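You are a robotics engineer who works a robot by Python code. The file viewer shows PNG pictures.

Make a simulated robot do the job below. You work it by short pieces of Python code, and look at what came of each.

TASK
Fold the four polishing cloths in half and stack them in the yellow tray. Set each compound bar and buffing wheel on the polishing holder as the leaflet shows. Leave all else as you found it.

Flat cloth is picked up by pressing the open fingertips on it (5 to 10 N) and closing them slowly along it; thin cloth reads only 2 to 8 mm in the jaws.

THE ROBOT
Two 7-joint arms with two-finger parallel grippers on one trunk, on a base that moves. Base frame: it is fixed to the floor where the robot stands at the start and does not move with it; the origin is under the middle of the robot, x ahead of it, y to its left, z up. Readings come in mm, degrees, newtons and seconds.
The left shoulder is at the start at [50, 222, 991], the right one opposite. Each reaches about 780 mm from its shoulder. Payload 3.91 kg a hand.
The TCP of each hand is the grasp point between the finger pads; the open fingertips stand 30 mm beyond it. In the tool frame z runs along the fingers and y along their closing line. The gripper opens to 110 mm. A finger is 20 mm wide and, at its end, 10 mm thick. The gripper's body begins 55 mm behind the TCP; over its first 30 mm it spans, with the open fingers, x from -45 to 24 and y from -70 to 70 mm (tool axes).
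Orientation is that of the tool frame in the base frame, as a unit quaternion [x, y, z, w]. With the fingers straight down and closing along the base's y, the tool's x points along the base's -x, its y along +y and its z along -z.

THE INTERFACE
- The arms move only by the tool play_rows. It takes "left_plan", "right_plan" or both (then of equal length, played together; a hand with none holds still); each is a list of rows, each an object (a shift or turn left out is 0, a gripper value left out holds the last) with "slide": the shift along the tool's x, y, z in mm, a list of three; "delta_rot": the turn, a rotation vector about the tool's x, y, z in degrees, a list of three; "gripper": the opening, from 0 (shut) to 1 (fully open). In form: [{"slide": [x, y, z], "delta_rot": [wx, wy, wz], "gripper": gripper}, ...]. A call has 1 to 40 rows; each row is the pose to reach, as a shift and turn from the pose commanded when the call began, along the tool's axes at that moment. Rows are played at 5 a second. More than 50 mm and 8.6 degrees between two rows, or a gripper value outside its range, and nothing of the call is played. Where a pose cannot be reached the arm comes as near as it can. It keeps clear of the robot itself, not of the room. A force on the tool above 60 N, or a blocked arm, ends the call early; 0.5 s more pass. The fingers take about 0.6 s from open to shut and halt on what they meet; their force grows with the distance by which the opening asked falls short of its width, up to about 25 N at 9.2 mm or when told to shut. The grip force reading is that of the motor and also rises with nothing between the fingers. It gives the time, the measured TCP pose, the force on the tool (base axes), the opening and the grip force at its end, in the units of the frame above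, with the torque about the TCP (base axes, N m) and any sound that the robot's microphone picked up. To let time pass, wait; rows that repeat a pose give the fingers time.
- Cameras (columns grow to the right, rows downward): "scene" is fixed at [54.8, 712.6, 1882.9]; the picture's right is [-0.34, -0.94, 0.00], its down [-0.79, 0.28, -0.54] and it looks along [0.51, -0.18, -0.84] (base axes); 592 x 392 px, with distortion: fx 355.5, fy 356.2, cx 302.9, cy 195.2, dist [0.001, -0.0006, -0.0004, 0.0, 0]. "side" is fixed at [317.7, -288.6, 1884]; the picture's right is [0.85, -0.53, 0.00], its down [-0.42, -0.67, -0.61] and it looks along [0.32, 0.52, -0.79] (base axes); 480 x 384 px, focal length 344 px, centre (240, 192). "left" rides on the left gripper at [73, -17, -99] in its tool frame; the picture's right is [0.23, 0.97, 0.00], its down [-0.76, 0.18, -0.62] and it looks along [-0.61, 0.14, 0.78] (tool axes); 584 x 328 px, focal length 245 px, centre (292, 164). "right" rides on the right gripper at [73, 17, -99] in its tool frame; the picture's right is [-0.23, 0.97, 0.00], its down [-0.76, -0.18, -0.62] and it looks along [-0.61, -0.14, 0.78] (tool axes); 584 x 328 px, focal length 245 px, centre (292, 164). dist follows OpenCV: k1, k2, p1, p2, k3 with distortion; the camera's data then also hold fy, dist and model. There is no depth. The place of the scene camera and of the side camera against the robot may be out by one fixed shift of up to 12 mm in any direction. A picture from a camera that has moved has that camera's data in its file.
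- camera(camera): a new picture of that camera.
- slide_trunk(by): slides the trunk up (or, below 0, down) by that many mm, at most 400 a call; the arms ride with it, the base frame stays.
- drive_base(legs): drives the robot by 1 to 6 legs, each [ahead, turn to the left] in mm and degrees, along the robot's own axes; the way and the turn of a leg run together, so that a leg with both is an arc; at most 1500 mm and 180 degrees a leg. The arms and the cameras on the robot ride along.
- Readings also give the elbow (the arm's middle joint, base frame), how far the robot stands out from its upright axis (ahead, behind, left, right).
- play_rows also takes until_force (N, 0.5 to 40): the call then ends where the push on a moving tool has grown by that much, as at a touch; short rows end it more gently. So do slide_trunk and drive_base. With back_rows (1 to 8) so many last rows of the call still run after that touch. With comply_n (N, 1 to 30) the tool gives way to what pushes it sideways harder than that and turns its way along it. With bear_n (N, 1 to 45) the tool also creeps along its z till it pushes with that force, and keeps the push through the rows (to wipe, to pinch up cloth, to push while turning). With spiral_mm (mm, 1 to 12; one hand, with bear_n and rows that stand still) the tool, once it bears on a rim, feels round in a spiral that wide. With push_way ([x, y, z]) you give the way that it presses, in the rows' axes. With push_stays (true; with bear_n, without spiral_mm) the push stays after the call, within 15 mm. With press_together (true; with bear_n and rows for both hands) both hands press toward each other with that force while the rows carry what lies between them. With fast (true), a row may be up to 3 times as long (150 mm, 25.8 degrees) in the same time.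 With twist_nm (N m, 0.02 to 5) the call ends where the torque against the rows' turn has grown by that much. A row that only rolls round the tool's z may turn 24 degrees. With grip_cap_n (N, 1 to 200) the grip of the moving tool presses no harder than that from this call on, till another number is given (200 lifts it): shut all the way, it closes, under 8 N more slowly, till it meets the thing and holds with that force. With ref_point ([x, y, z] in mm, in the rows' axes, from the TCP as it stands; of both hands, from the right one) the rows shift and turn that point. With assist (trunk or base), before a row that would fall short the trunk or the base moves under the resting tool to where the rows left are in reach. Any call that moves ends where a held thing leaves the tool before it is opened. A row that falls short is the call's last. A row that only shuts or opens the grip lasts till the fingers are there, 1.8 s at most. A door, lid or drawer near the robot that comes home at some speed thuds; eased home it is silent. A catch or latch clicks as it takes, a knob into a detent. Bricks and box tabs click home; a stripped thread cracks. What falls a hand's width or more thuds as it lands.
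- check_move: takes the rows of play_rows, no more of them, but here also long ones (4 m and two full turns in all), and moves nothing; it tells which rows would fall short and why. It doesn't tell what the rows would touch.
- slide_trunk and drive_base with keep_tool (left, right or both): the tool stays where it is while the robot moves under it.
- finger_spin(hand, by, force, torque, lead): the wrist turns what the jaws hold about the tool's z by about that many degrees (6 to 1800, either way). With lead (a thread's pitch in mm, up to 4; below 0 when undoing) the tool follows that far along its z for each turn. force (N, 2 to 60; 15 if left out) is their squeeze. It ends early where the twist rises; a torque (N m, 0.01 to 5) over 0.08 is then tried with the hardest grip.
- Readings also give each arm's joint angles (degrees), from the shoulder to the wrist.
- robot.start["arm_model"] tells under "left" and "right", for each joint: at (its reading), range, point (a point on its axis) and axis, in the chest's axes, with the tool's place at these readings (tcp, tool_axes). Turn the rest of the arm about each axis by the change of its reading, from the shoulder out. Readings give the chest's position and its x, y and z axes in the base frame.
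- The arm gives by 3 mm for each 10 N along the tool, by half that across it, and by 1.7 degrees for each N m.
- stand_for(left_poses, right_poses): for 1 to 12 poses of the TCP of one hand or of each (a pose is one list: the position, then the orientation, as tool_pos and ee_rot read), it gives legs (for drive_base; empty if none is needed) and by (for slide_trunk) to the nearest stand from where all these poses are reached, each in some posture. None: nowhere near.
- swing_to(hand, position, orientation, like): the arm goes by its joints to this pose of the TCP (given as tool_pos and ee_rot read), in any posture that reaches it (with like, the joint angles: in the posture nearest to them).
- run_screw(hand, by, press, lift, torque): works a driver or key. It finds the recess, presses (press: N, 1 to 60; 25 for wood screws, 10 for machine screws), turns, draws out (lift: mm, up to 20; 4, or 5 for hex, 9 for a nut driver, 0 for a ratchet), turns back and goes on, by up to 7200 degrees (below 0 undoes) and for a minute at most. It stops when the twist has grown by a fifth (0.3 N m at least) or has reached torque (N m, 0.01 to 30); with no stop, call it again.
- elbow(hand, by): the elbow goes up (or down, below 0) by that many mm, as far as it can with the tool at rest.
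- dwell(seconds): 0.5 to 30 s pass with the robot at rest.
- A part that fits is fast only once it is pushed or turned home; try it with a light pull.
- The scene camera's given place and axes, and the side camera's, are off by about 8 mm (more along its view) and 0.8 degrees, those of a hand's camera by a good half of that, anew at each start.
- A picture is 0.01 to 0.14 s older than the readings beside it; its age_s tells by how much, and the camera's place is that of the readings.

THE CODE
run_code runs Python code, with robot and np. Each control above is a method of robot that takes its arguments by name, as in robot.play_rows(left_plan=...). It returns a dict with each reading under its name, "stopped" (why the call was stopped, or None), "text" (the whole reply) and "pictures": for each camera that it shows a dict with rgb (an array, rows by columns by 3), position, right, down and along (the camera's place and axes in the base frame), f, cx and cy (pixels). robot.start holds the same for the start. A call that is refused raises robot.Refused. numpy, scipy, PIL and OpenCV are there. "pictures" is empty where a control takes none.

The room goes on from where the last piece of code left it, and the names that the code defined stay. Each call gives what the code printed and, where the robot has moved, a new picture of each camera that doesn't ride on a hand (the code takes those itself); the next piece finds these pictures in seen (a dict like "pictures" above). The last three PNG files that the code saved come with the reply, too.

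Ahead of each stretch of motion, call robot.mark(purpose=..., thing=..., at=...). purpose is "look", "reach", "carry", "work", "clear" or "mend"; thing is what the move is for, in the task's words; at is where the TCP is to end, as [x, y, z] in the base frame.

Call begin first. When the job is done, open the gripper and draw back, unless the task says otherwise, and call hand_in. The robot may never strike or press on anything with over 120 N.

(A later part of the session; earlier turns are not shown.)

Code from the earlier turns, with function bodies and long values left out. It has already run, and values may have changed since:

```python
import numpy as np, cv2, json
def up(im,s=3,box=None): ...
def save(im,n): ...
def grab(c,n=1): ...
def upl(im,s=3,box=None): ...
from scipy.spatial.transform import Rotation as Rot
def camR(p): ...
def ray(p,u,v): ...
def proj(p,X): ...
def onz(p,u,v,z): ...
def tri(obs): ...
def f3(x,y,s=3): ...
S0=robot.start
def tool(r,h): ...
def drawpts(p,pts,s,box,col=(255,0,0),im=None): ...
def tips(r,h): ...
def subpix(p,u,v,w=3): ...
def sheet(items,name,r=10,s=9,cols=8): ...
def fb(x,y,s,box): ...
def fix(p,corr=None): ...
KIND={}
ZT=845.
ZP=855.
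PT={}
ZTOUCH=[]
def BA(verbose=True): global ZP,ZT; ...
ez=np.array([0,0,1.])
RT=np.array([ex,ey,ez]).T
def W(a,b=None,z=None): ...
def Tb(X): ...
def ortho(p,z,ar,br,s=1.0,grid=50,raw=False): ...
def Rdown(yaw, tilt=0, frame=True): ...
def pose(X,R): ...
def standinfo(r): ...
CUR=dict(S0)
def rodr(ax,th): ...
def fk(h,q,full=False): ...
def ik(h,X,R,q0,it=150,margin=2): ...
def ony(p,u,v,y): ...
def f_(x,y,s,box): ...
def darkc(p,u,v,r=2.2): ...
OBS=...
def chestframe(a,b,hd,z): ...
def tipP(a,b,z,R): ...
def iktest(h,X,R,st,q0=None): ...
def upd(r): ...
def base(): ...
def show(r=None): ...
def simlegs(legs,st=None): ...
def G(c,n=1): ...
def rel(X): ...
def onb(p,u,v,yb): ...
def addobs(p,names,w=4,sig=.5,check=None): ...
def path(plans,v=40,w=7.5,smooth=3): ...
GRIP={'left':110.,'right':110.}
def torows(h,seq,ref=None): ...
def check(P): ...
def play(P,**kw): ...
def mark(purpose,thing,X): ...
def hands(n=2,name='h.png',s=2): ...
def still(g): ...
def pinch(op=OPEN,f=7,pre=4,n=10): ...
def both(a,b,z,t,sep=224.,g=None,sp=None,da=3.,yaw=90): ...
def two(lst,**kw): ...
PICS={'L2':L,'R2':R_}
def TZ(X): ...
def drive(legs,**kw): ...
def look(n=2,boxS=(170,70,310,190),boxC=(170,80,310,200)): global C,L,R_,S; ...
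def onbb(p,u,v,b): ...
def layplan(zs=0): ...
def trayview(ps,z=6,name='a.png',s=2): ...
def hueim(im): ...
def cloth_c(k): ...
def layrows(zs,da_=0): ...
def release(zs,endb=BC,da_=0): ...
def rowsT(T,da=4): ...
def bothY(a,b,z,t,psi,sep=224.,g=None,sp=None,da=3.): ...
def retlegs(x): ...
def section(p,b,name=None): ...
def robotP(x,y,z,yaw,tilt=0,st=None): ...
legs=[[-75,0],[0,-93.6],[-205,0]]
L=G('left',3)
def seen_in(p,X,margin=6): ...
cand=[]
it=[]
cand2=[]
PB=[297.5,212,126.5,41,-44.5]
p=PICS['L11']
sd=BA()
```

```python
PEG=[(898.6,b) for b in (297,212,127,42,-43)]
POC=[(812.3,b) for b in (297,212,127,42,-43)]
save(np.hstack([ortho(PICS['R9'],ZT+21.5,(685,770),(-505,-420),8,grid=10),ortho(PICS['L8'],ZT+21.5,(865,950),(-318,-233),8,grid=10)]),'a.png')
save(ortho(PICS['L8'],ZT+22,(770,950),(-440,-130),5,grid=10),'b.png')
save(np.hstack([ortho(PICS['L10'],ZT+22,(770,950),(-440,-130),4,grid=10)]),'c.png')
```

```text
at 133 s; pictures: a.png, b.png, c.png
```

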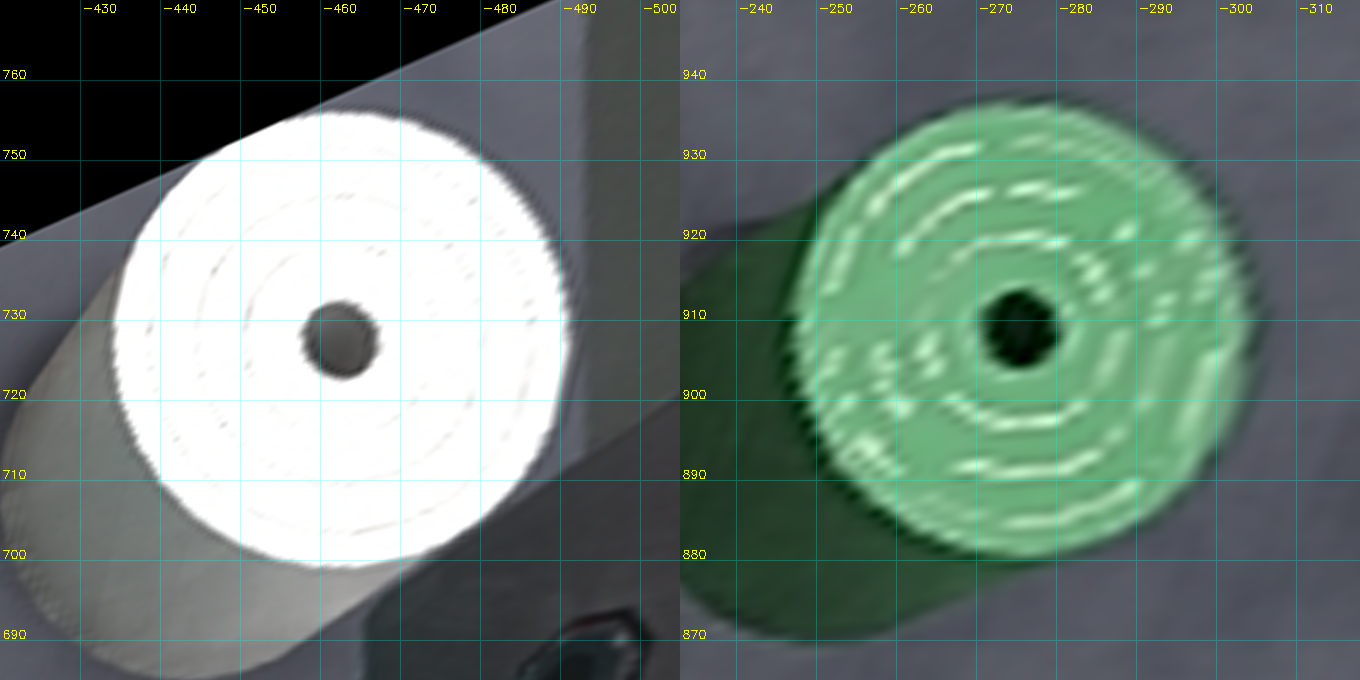

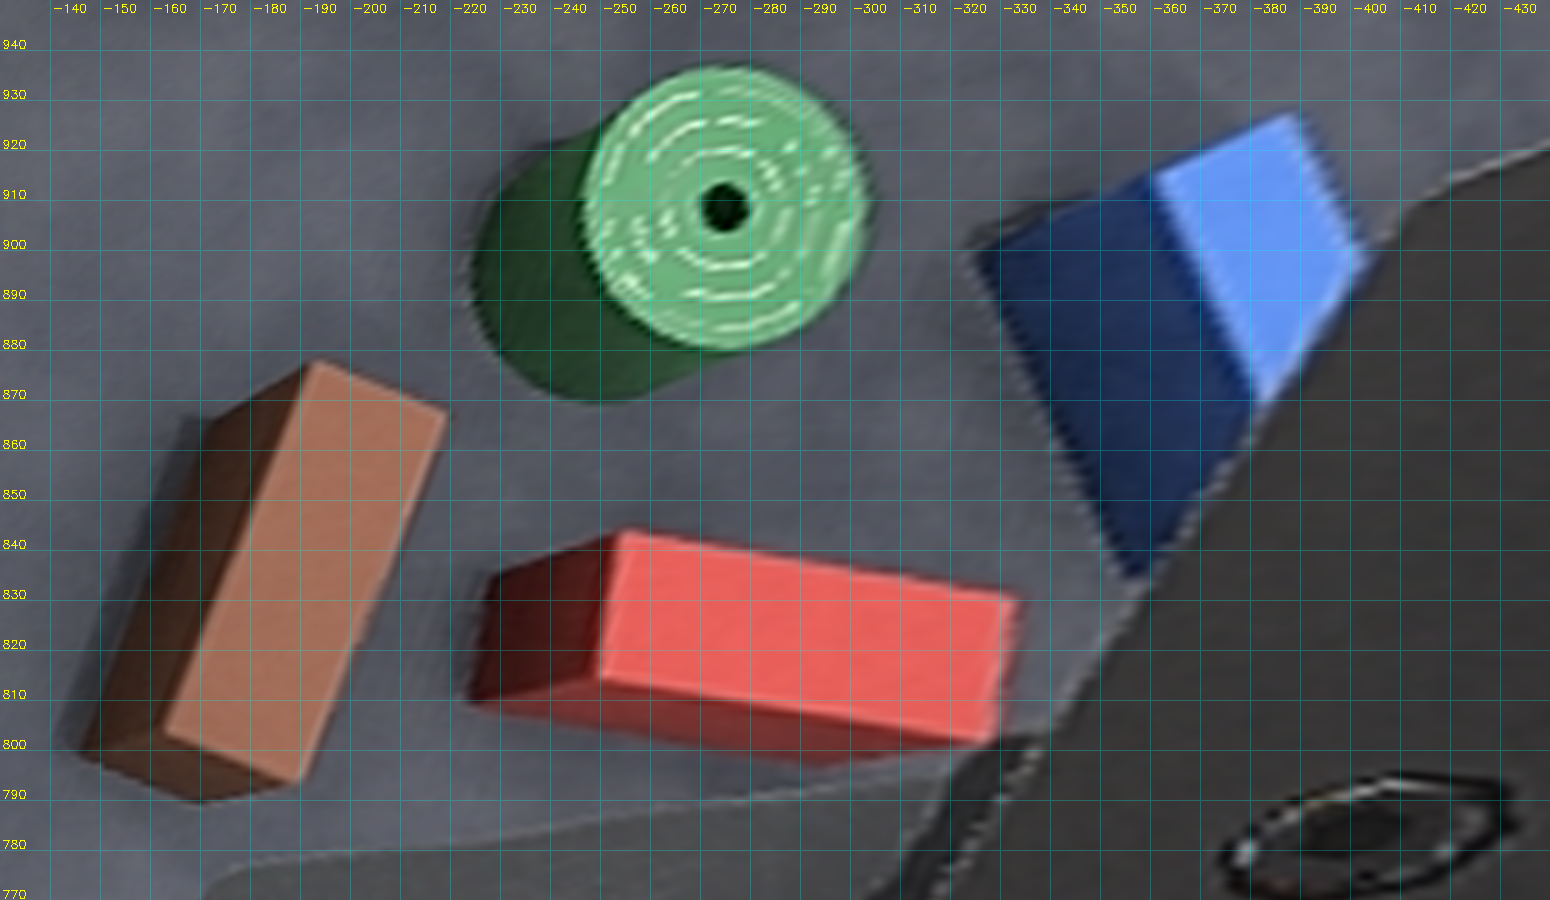

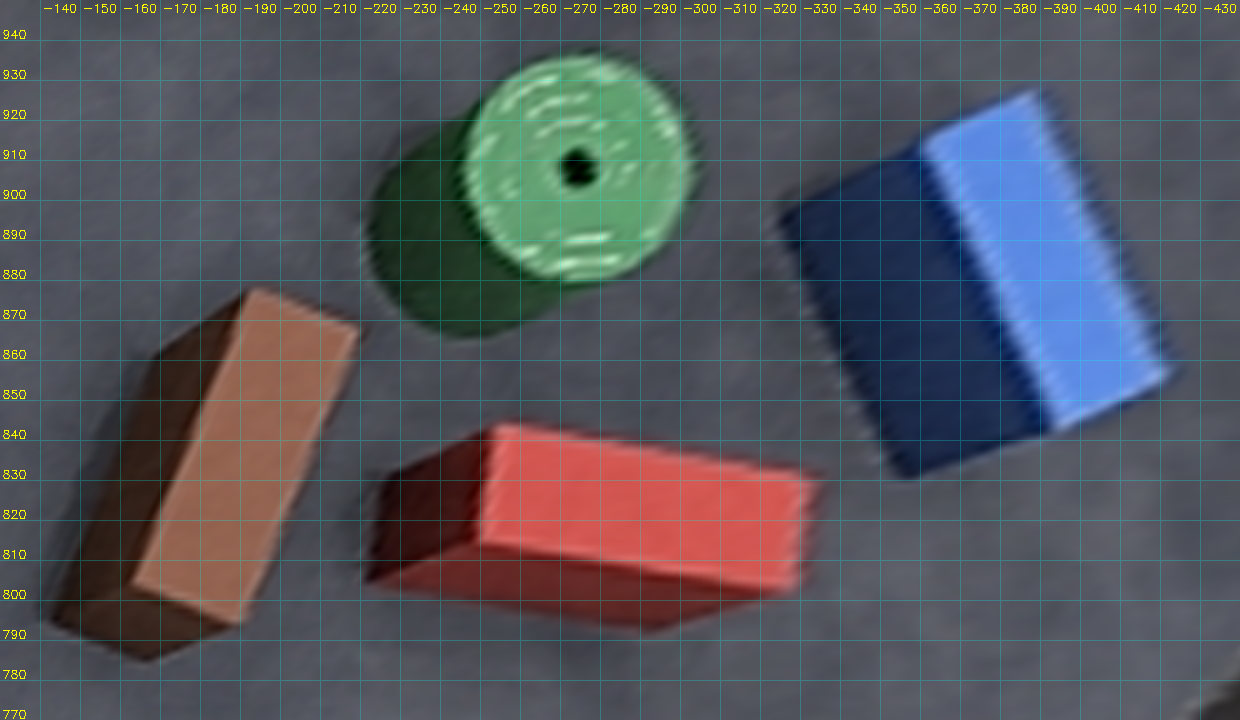

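```python
def Rt(d,t):
    return RT@Rot.from_euler('z',d,degrees=True).as_matrix()@RT.T@Rdown(0,t)
def one(lst,**kw): return path({'left':lst},**kw)
def wp(a,b,z,R,g=None,sp=None): return (tipP(a,b,z,R),R,g)+(() if sp is None else (sp,))
def iks(lst):
    st=(*base(),CUR['chest position'][2]);q=CUR['left_joint angles']
    for e in lst:
        r=iktest('left',e[0],e[1],st,q);q=r[0];print('  ik',*r)
R1=Rt(0,7)
lst=[wp(990,300,110,R1,80),wp(1056,320,72,R1,80,28)]
iks(lst);P=one(lst);check(P)
mark('reach','stack of polishing cloths',P['left'][-1][0])
play(P)
L=G('left',4);PICS['L14']=L;save(upl(L['rgb'],2.5),'h.png')
```

```text
ik [  93.9  105.6  -66.5   64.    70.8 -109.  -133.7] 0.0 0.0 [-13. 514.   4.] 518
  ik [  91.6   96.8  -64.3   36.    63.8  -99.3 -151.7] 0.0 0.0 [ 32. 520.   8.] 569
16 rows: left hand would fall short: row 5, 6, 7, 8, 9, 10, 11, 12, 13, 14, 15, 16 (row 5: joint 1, 6 at its end (1 is at the shoulder); short by 31.0 mm and 1.0 degrees; another posture of the arm reaches the last pose; with assist the robot looks for a place from which the rows are in reach)
t 136.0 base [261.6 498.  -93.1] chest z 1062.2
  left tip [734.9 146.8 130.5] zdir [ 0.027  0.002 -1.   ] w 76.6 gf 0.0 F [-0.5  0.6 -1.2] q [ 105.   89.  -78.  100.   93. -116.  -78.]
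  right tip [ 36.1 180.  148.7] zdir [-0.002  0.002 -1.   ] w 59.4 gf 0.1 F [-0.6 -0.6 -0.2] q [110.  56. -79. 122. -66. 107. -30.]
  NOTE ['left hand out of reach, approached as far as the arm can: row 5 (row 5: joint 1, 6 at its end (1 is at the shoulder); short by 31.0 mm and 1.0 degrees)', "left joints allow a turn about the tool's z of: [0.0, 0.0]", 'stops so far: 1']
at 136 s; pictures: scene, side, h.png
```

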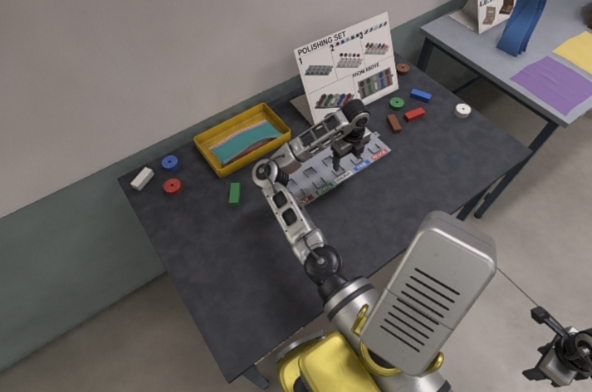

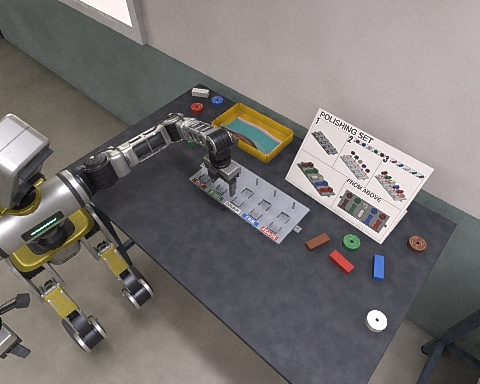

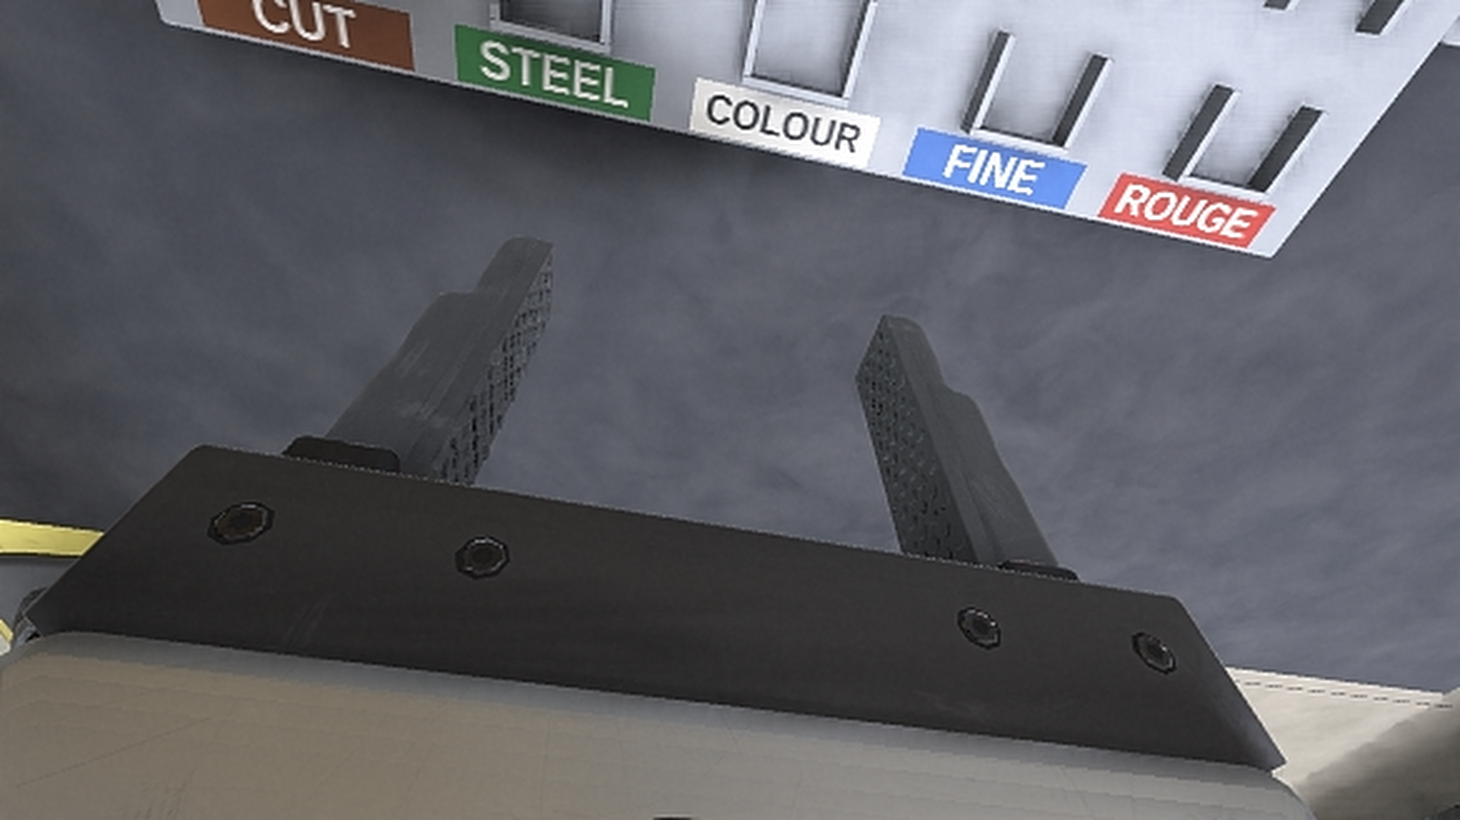

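```python
def go(P,purpose,thing,**kw):
    r=check(P)
    if 'every row' not in r['text']: print('NOT PLAYED');return None
    h='left' if 'left' in P else 'right'
    mark(purpose,thing,P[h][-1][0]);return play(P,**kw)
lst=[wp(830,205,84,Rt(0,9),80),wp(1010,305,80,Rt(0,8),80),wp(1056,320,70,R1,80,28)]
iks(lst);P=one(lst)
if go(P,'reach','stack of polishing cloths'):
    L=G('left',4);PICS['L14']=L;save(upl(L['rgb'],2.5),'h.png')
```

```text
ik [ 101.6  104.8  -82.   101.8   81.5 -109.3  -93. ] 0.0 0.0 [ -6. 515.  -9.] 400
  ik [  99.4  106.7  -75.5   62.1   70.2 -103.5 -135.9] 0.0 0.0 [-17. 513.  -6.] 522
  ik [  97.6   98.3  -70.3   38.9   63.9  -99.8 -150.4] 0.0 0.0 [ 25. 519.   3.] 566
13 rows: left hand would fall short: row 1, 2 (row 1: joint 6 at its end (1 is at the shoulder); short by 7.0 mm and 0.0 degrees; another posture of the arm reaches the last pose; with assist the robot looks for a place from which the rows are in reach)
NOT PLAYED
at 136 s; pictures: scene, side
```

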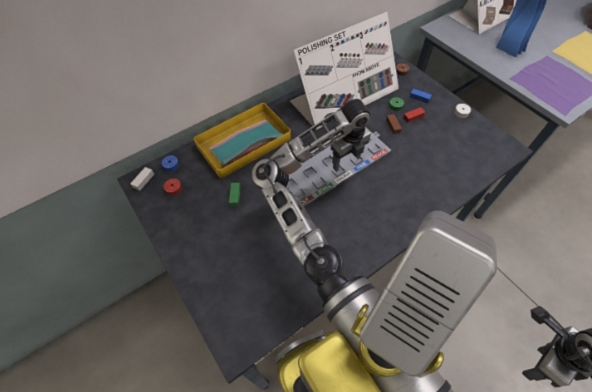

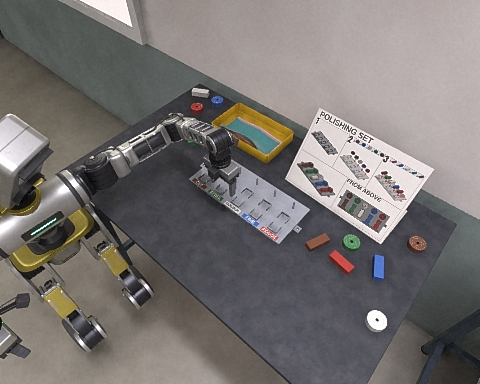

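```python
lst=[wp(742,150,98,Rt(-2,4),80),wp(830,205,82,Rt(0,9),80),wp(1010,305,80,Rt(0,8),80),wp(1056,320,70,R1,80,28)]
P=one(lst)
if go(P,'reach','stack of polishing cloths'):
    L=G('left',4);PICS['L14']=L;save(upl(L['rgb'],2.5),'h.png')
```

```text
14 rows: every row is in reach
t 139.8 base [261.6 498.  -93.1] chest z 1061.7
  left tip [1054.8  320.9   68.8] zdir [ 0.119  0.001 -0.993] w 79.9 gf 0.0 F [ 0.2  0.4 -1.1] q [  92.   97.  -66.   37.   66.  -99. -151.]
  right tip [ 36.1 180.1 148.7] zdir [ 0.     0.002 -1.   ] w 59.4 gf 0.0 F [-0.6 -0.5 -0.3] q [110.  56. -79. 122. -65. 107. -30.]
  NOTE ["left joints allow a turn about the tool's z of: [20.0, -320.0]", 'stops so far: 1']
at 140 s; pictures: scene, side, h.png
```

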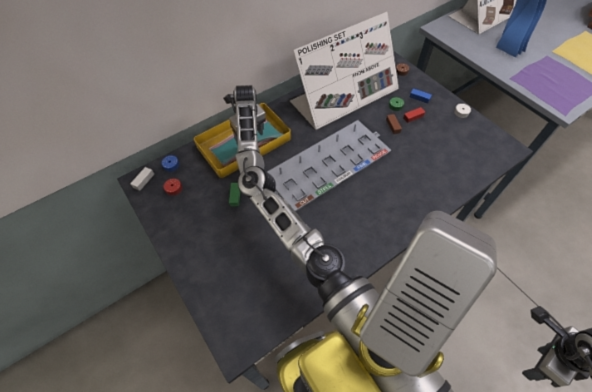

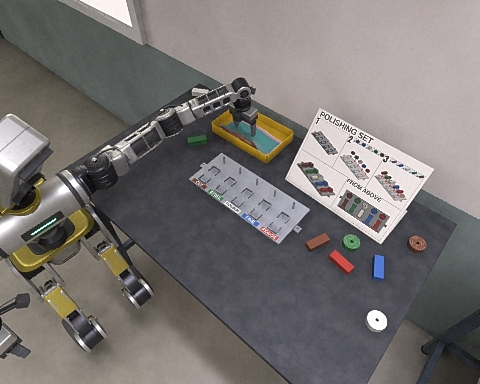

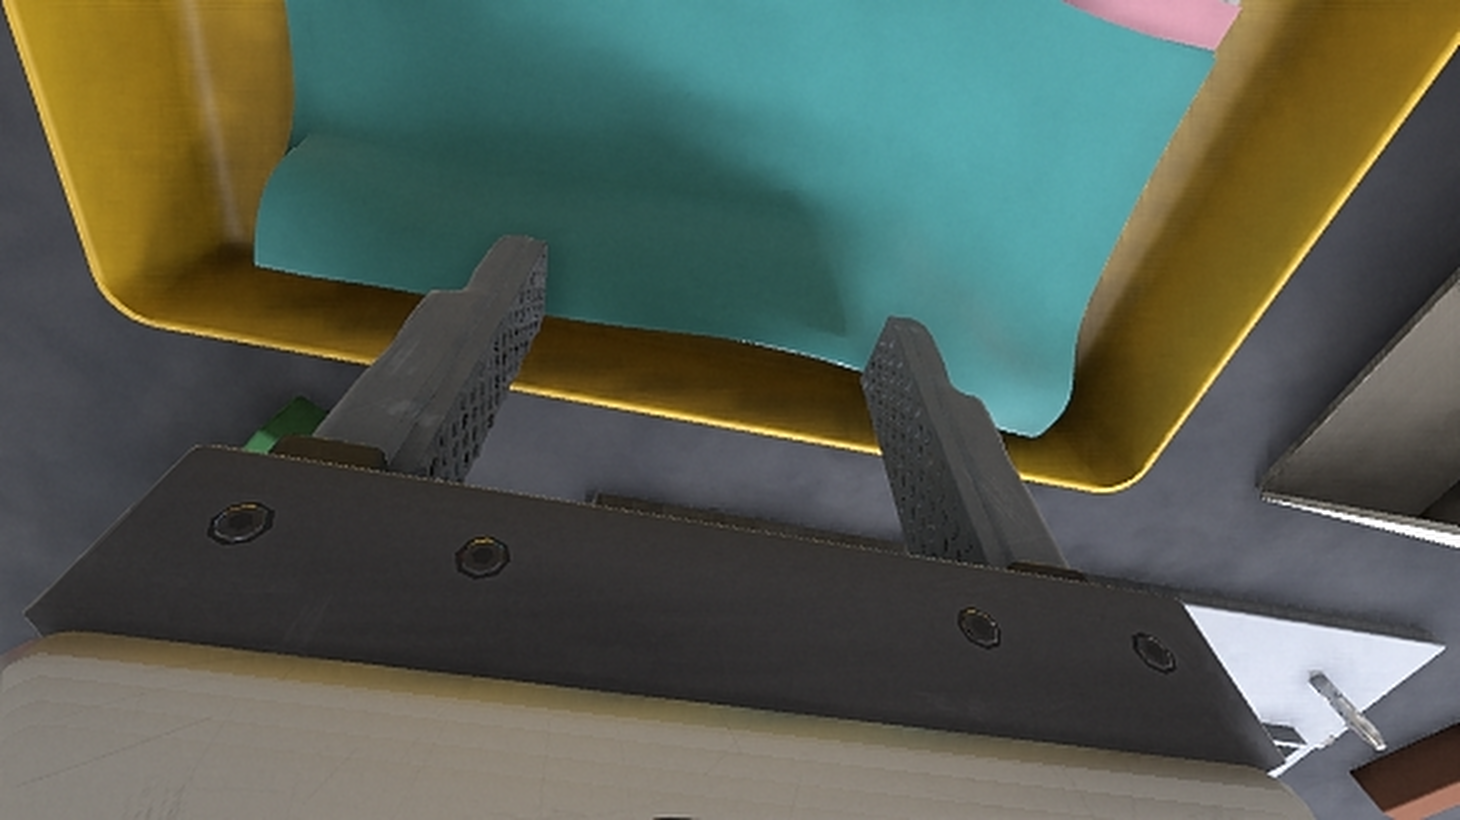

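```python
for uv in [(256,265),(420,291),(560,319),(700,335),(860,366),(1035,437)]:
    print(uv,[TZ(onz(fix(L),*f3(*uv,2.5),ZT+z)).round() for z in (30,40,50)])
```

```text
(256, 265) [array([1024.,  451.,   30.]), array([1029.,  444.,   40.]), array([1034.,  438.,   50.])]
(420, 291) [array([1026.,  405.,   30.]), array([1031.,  401.,   40.]), array([1036.,  397.,   50.])]
(560, 319) [array([1026.,  364.,   30.]), array([1031.,  362.,   40.]), array([1036.,  361.,   50.])]
(700, 335) [array([1030.,  321.,   30.]), array([1035.,  322.,   40.]), array([1039.,  322.,   50.])]
(860, 366) [array([1031.,  268.,   30.]), array([1035.,  272.,   40.]), array([1040.,  275.,   50.])]
(1035, 437) [array([1018.,  197.,   30.]), array([1023.,  205.,   40.]), array([1028.,  213.,   50.])]
at 140 s; pictures: none, as the robot has not moved
```

```python
P=one([wp(1052,320,50,R1,None,10),wp(1047,320,11,R1,None,6)],smooth=0)
if go(P,'work','stack of polishing cloths',until_force=5):
    L=G('left',2);save(upl(L['rgb'],2),'b.png')
    P=one([wp(1047,320,45,R1,None,14),wp(1049,322,72,R1,None,20)],smooth=1)
    go(P,'clear','stack of polishing cloths')
    L=G('left',3);save(upl(L['rgb'],2),'h.png')
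    S=G('side',6);C=G('scene',6)
    save(np.hstack([upl(S['rgb'],9,(205,98,300,168)),upl(C['rgb'],9,(190,100,295,170))]),'a.png')
```

```text
9 rows: every row is in reach
STOPPED: stopped in row 9 (left hand): the force on the tool changed by as much as was asked; the commanded pose now lies on the row's line, as far along as the tool got
t 142.8 base [261.6 498.  -93.1] chest z 1061.7
  left tip [1047.4  319.2   18.6] zdir [ 0.121 -0.004 -0.993] w 79.9 gf 0.1 F [-1.8 -0.4  1.2] q [  91.  102.  -84.   45.   81.  -89. -145.]
  right tip [ 35.8 180.2 148.5] zdir [ 0.     0.002 -1.   ] w 59.4 gf 0.0 F [-0.5 -0.4 -0.2] q [110.  56. -79. 122. -65. 107. -30.]
  NOTE ["left joints allow a turn about the tool's z of: [20.0, -310.0]", 'stops so far: 1', "stopped in row 9 (left hand): the force on the tool changed by as much as was asked; the commanded pose now lies on the row's line, as far along as the tool got"]
5 rows: every row is in reach
t 144.1 base [261.6 498.  -93.1] chest z 1061.7
  left tip [1048.5  321.7   71.5] zdir [ 0.122  0.004 -0.993] w 79.9 gf 0.1 F [-0.9  0.7 -0.8] q [  89.  100.  -67.   42.   69.  -99. -148.]
  right tip [ 36.1 180.1 148.7] zdir [-0.002  0.002 -1.   ] w 59.4 gf 0.1 F [-0.6 -0.2 -0.3] q [110.  56. -79. 122. -65. 107. -30.]
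  NOTE ["left joints allow a turn about the tool's z of: [20.0, -320.0]", 'stops so far: 1']
at 144 s; pictures: scene, side, b.png, h.png, a.png
```

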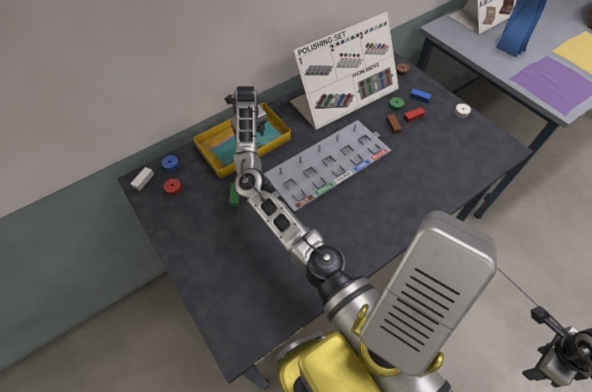

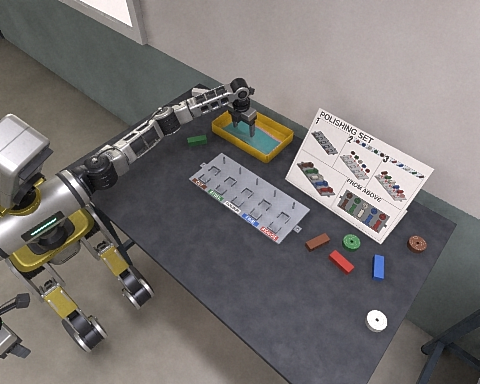

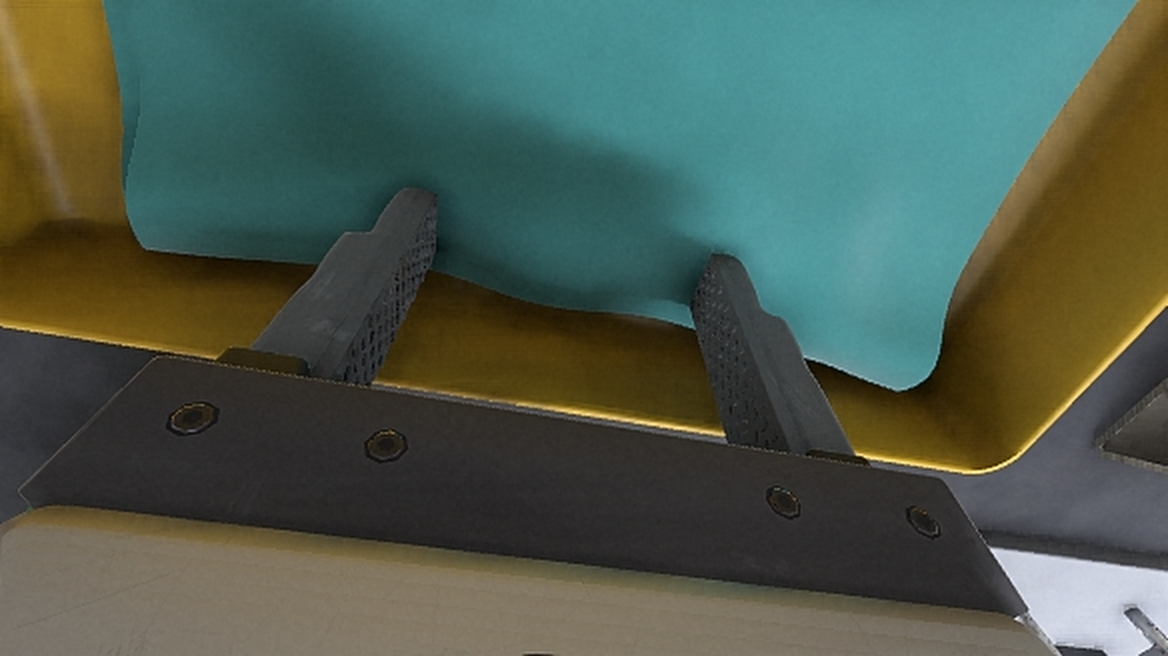

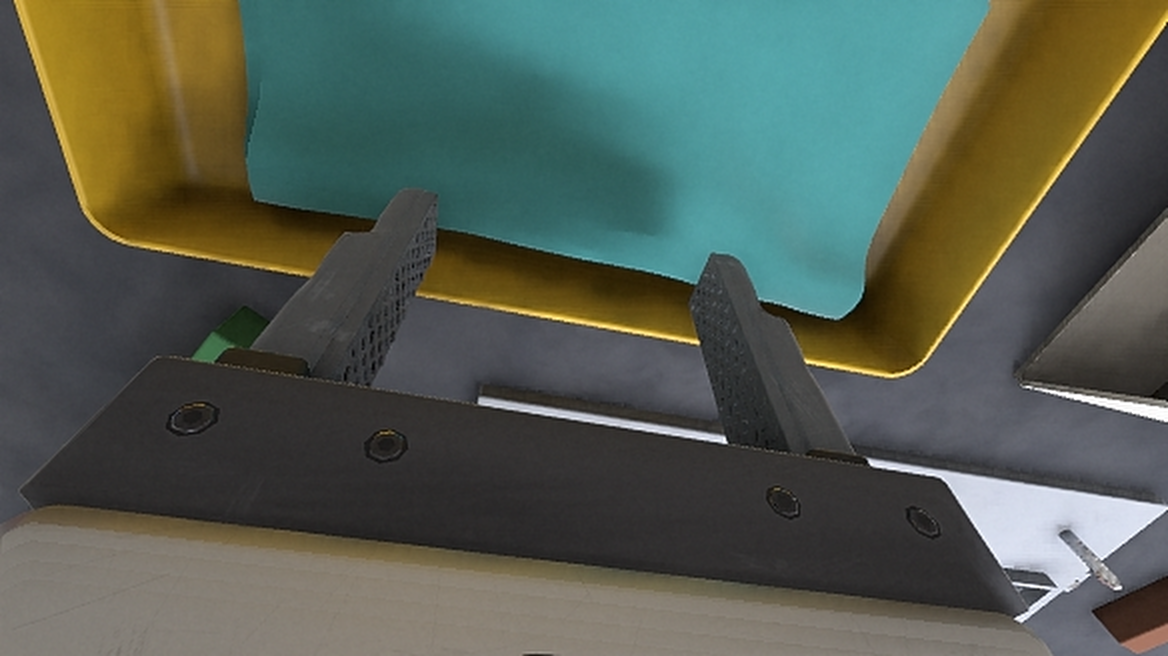

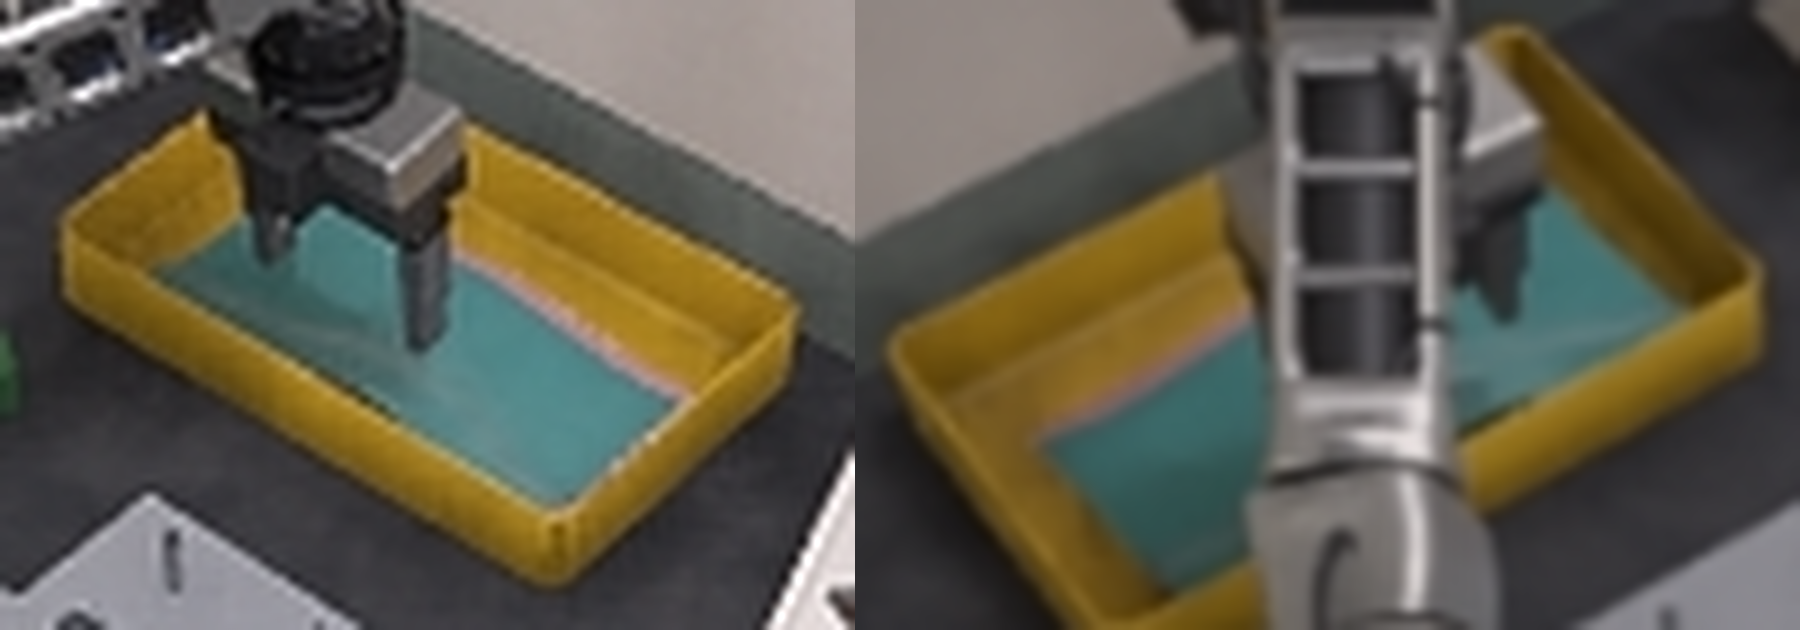

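```python
def gp(a,b,z,R,g=None,sp=None,k=23.): return (W(a,b,ZT+z)-k*R[:,2],R,g)+(() if sp is None else (sp,))
def shut(g=0.):
    r=upd(robot.play_rows(left_plan=[still(g)]));GRIP['left']=g;print('  grip',CUR['left_width'],CUR['left_grip_force'],'F',Tb(CUR['left_wrist_force']));return r
_show=show
def show(r=None):
    if r is not None and r.get('stopped'): print('STOPPED:',r['stopped'][:160])
    t,R=tool(CUR,'left');print('t',CUR['time'],'base',np.round(base(),1),'g23',TZ(t+23*R[:,2]),'zdir',np.array2string(Tb(R[:,2]),precision=3),'w',CUR['left_width'],'gf',CUR['left_grip_force'],'F',Tb(CUR['left_wrist_force']),'q',np.round(CUR['left_joint angles']))
def play(P,**kw):
    r=upd(robot.play_rows(**{h+'_plan':torows(h,P[h]) for h in P},**kw))
    for h in P: GRIP[h]=P[h][-1][2]
    show(r)
    ex_=[l for l in r['text'].split('\n') if l.split(':')[0] not in S0 and not l.startswith(('left joints allow','right joints allow','stops so far','stopped in'))]
    if ex_: print('  NOTE',ex_)
    return r
wa,wb,_=TZ(PT['w0_red']);Rw=Rt(12,26)
lst=[gp(1052,470,84,Rt(6,17),80),gp(wa-8,wb-10,58,Rw,80,34),gp(wa-3,wb,36,Rw,80,22),gp(wa,wb,16,Rw,80,14)]
iks(lst+[gp(*PEG[4],60,Rt(-35,26)),gp(*PEG[4],27,Rt(-35,26))])
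P=one(lst)
if go(P,'reach','red buffing wheel'):
    L=G('left',3);PICS['L15']=L;save(upl(L['rgb'],2),'b.png')
    S=G('side',6);C=G('scene',6);trayview([S,C],z=14,name='a.png')
```

```text
ik [  91.8  126.8  -73.8   65.    71.4  -91.6 -145.5] 0.1 0.0 [-113.  472.    1.] 515
  ik [  96.6  141.6  -77.6   63.7   66.8  -78.7 -154.9] 0.1 0.0 [-170.  422.  -21.] 519
  ik [  98.9  141.3  -80.1   60.7   66.2  -75.9 -157. ] 0.0 0.0 [-168.  423.  -31.] 526
  ik [ 101.1  141.   -82.6   59.5   65.3  -73.7 -157.3] 0.0 0.0 [-165.  425.  -40.] 528
  ik [ 100.3   66.4  -98.7   50.5   74.9  -74.  -136. ] 0.0 0.0 [186. 487.  22.] 547
  ik [  96.1   66.8  -99.4   51.2   76.   -69.7 -134.3] 0.0 0.0 [185. 488.  11.] 545
14 rows: every row is in reach
t 147.4 base [261.6 498.  -93.1] g23 [1071.4  629.    16.4] zdir [ 0.424  0.091 -0.901] w 79.9 gf 0.1 F [-0.5 -0.3  0.5] q [ 102.  140.  -82.   58.   64.  -75. -158.]
at 147 s; pictures: scene, side, b.png, a.png
```

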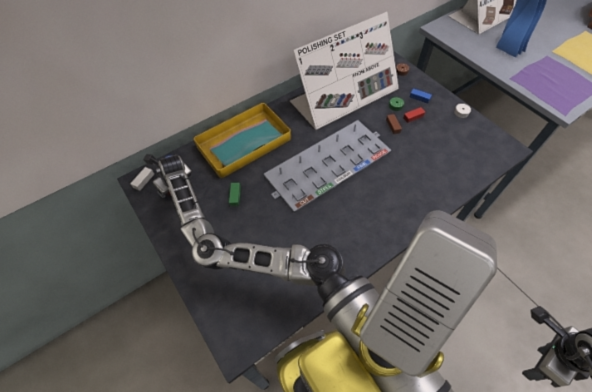

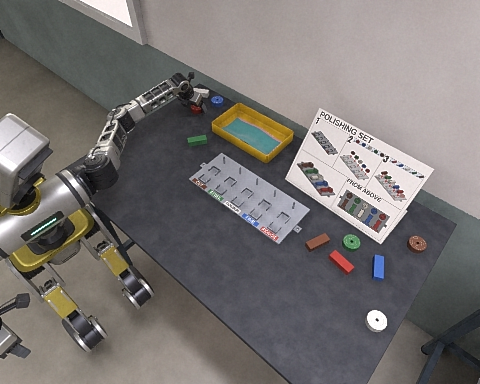

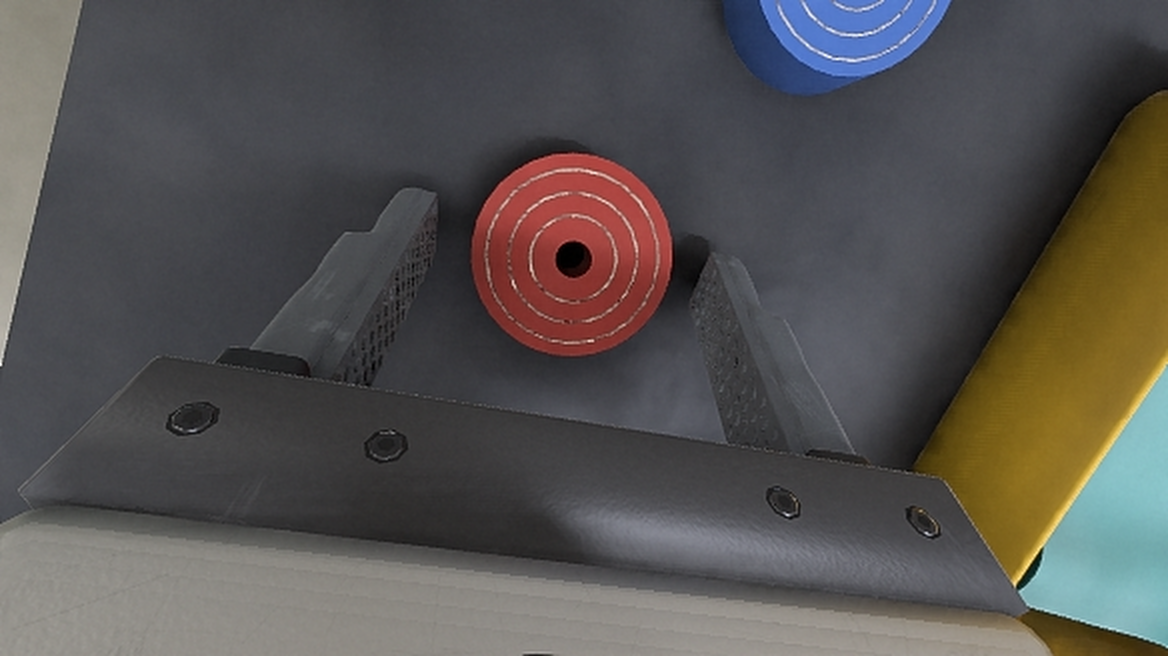

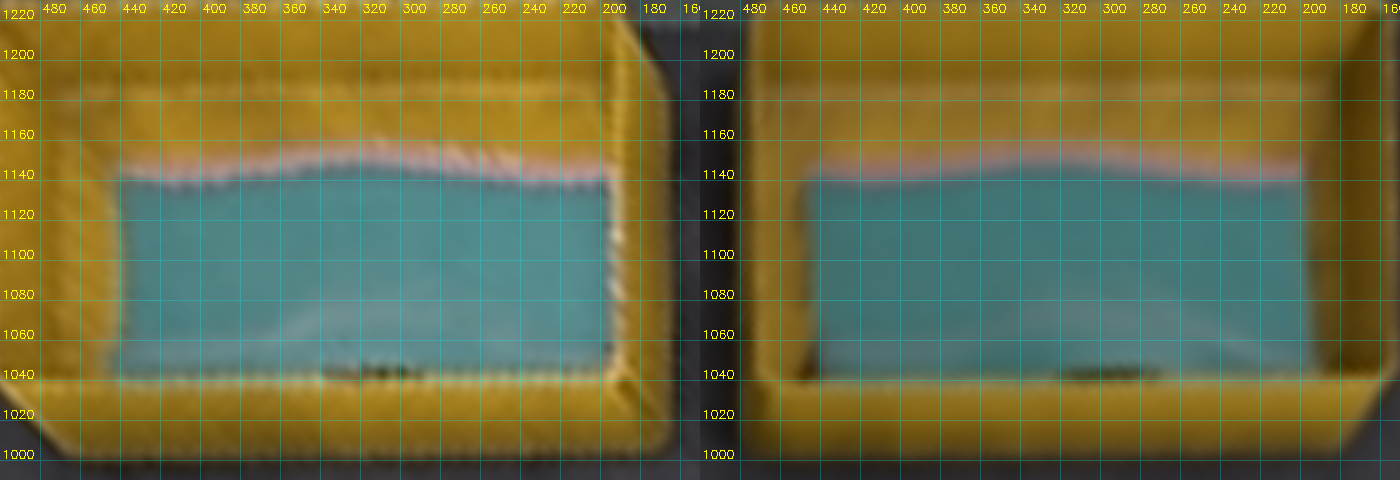

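```python
from scipy.optimize import minimize
from scipy.ndimage import map_coordinates
def ringfit(p,c0,z,rng=5):
    q=fix(p);g=p['rgb'].astype(float).mean(2)
    rs=np.arange(2.5,27,.3);th=np.linspace(0,2*np.pi,120,endpoint=False)
    D=np.stack([np.outer(rs,np.cos(th)),np.outer(rs,np.sin(th)),np.zeros((len(rs),len(th)))],-1)
    def prof(c):
        uv=proj(q,(D+[c[0],c[1],ZT+z])@RT.T);return map_coordinates(g,[uv[...,1],uv[...,0]],order=1,mode='nearest').mean(1)
    f=lambda c:-np.sum(np.diff(prof(c))**2)
    best=min(((f([c0[0]+x,c0[1]+y]),x,y) for x in np.arange(-rng,rng+.1,.7) for y in np.arange(-rng,rng+.1,.7)))
    c=minimize(f,[c0[0]+best[1],c0[1]+best[2]],method='Nelder-Mead',options=dict(initial_simplex=np.array([[0,0],[.4,0],[0,.4]])+[c0[0]+best[1],c0[1]+best[2]],xatol=.02,fatol=1e-2)).x
    pr=prof(c);d=pr-np.convolve(pr,np.ones(9)/9,'same');pk=[]
    for lo,hi in((9,15),(15.5,21),(21.5,25.5)):
        m=(rs>lo)&(rs<hi);w=np.clip(np.abs(d[m])-np.abs(d[m]).max()*.5,0,None);pk.append((rs[m]*w).sum()/w.sum())
    return c,np.array(pk)
WT=21.5
print(ringfit(L,(wa,wb),WT))
mark('reach','red buffing wheel',tool(CUR,'left')[0])
shut()
L=G('left',3);c,pk=ringfit(L,(wa,wb),WT);print(c,np.round(pk,2))
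t,R=tool(CUR,'left');HOLE=R.T@(W(c[0],c[1],ZT+WT)-t);UP=R.T@ez;print('hole in tool',np.round(HOLE,2))
save(ortho(L,ZT+WT,(c[0]-45,c[0]+45),(c[1]-60,c[1]+60),8,grid=10),'a.png')
```

```text
(array([1072.6,  630.3]), array([11.9, 17.9, 23.9]))
  grip 53.5 25.0 F [0.1 0.4 0.3]
[1072.6  629.9] [11.9 17.9 23.9]
hole in tool [ 3.3 -0.5 19.4]
at 149 s; pictures: scene, side, a.png
```

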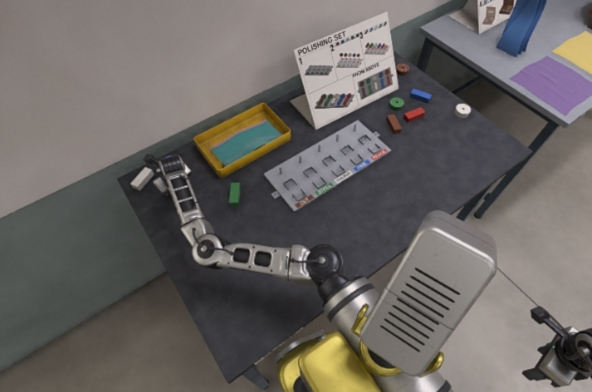

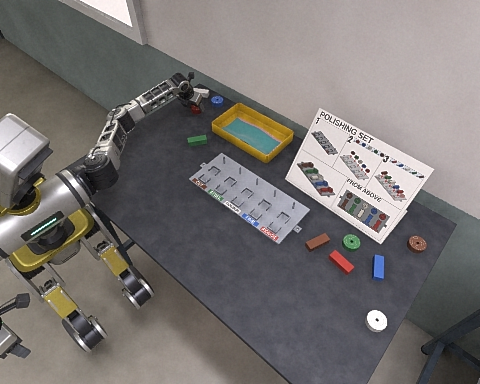

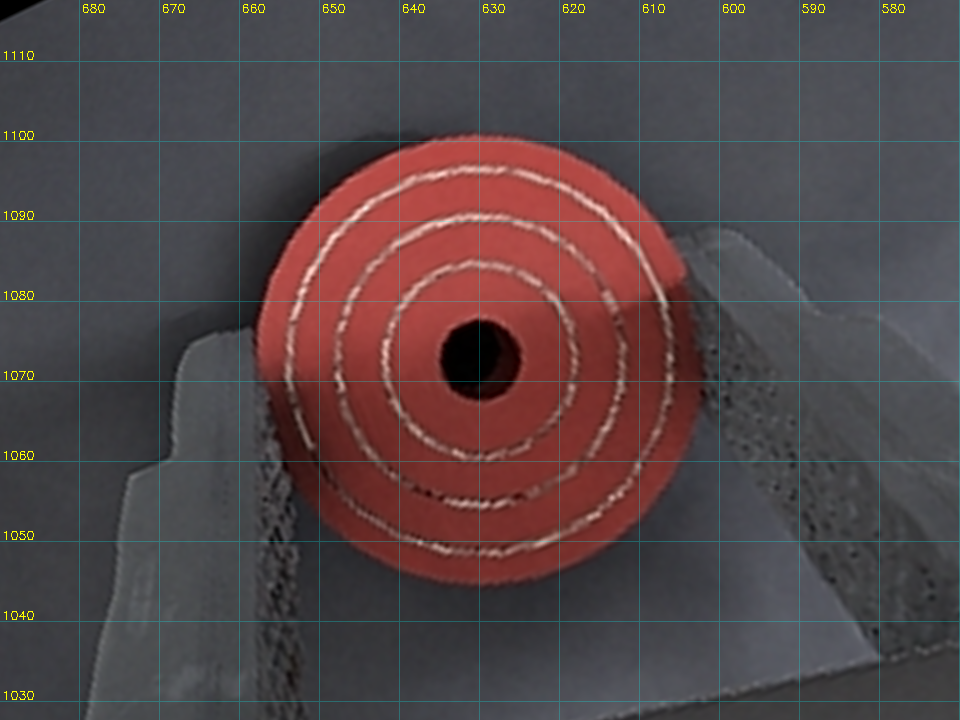

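```python
WT=22.
def holein(c0):
    global HOLE,UP,L
    L=G('left',3);c,pk=ringfit(L,c0,WT);t,R=tool(CUR,'left');HOLE=R.T@(W(c[0],c[1],ZT+WT)-t);UP=R.T@ez
    print('  wheel at',np.round(c,1),'rings',np.round(pk,2),'hole in tool',np.round(HOLE,1));return c
def hp(a,b,z,R,g=None,sp=None): return (W(a,b,ZT+z)-R@HOLE,R,g)+(() if sp is None else (sp,))
def level(d):
    # the orientation held at the grasp, turned about the vertical so that the camera points along d
    x=Tb(RG[:,0]);d0=np.degrees(np.arctan2(x[1],x[0]));return Rot.from_euler('z',d-d0,degrees=True).as_matrix()@RG
def overlay(p,z,ar,br,s,extra=()):
    im=ortho(p,ZT+z,ar,br,s,grid=0).copy();q=fix(p)
    def px(a,b,zz):
        X=Tb(onz(q,*proj(q,W(a,b,ZT+zz)),ZT+z));return (int(round((br[1]-X[1])*s*16)),int(round((ar[1]-X[0])*s*16)))
    def line(pts,zz,col): cv2.polylines(im,[np.array([px(a,b,zz) for a,b in pts])],False,col,1,cv2.LINE_AA,4)
    for a,b in POC:
        for sg in(1,-1): line([(a+sg*12,b+16.5),(a+sg*42,b+16.5),(a+sg*42,b-16.5),(a+sg*12,b-16.5)],21,(255,0,0))
    line([(934.7,346.5),(934.7,-92.3),(745.8,-92.3),(745.8,346.5),(934.7,346.5)],11,(255,0,0))
    th=np.linspace(0,2*np.pi,25)
    for a,b in PEG: line([(a+2.3*np.cos(t),b+2.3*np.sin(t)) for t in th],47.5,(255,0,0));line([(a+3.5*np.cos(t),b+3.5*np.sin(t)) for t in th],11,(0,160,255))
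    for pts,zz in extra: line(pts,zz,(0,255,0))
    return im
c=holein((wa,wb));RG=tool(CUR,'left')[1]
pa,pb=PEG[4]
lst=[hp(c[0]-2,c[1],50,level(12),None,18),hp(1010,600,86,level(6),None,34),hp(880,400,92,level(-8)),hp(880,60,90,level(-30)),hp(pa,pb,84,level(-35),None,30),hp(pa,pb,76,level(-35),None,10)]
iks(lst);P=one(lst,v=44)
if go(P,'carry','red buffing wheel'):
    L=G('left',4);PICS['L16']=L;save(upl(L['rgb'],2),'b.png');save(overlay(L,21,(790,960),(-130,110),6),'a.png')
    t,R=tool(CUR,'left');X=TZ(t+R@HOLE);print('hole by arm',X,'by cam',ringfit(L,X[:2],X[2],3))
```

```text
wheel at [1072.7  629.9] rings [11.9 17.9 23.8] hole in tool [ 3.6 -0.6 18.9]
  ik [  99.   140.5  -78.1   59.8   65.1  -77.6 -157.8] 0.0 0.0 [-165.  427.  -30.] 528
  ik [ 116.8  144.8  -64.3   82.9   47.9 -100.5 -162.3] 0.2 0.0 [-162.  408.  -97.] 465
  ik [ 120.5  142.4  -79.1  123.3   59.6 -112.9 -131. ] 0.0 0.0 [-145.  420. -110.] 313
  ik [ 120.3   87.5 -110.    84.1   68.1  -87.  -122. ] 0.0 0.0 [ 81. 519.  10.] 462
  ik [ 110.1   64.9 -112.5   49.9   81.4  -73.2 -136.1] 0.0 0.0 [187. 484.  42.] 548
  ik [ 109.2   65.2 -112.6   50.3   81.5  -72.2 -135.6] 0.1 0.0 [186. 485.  39.] 547
25 rows: every row is in reach
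t 154.2 base [261.6 498.  -93.1] g23 [897.7 -42.5  68.9] zdir [ 0.362 -0.244 -0.9  ] w 53.5 gf 24.8 F [0.3 0.1 0.2] q [  96.   65.  -90.   48.   71.  -77. -138.]
hole by arm [899.2 -42.9  74.1] by cam (array([898.7, -43.5]), array([11.9, 17.9, 23.8]))
at 154 s; pictures: scene, side, b.png, a.png
```

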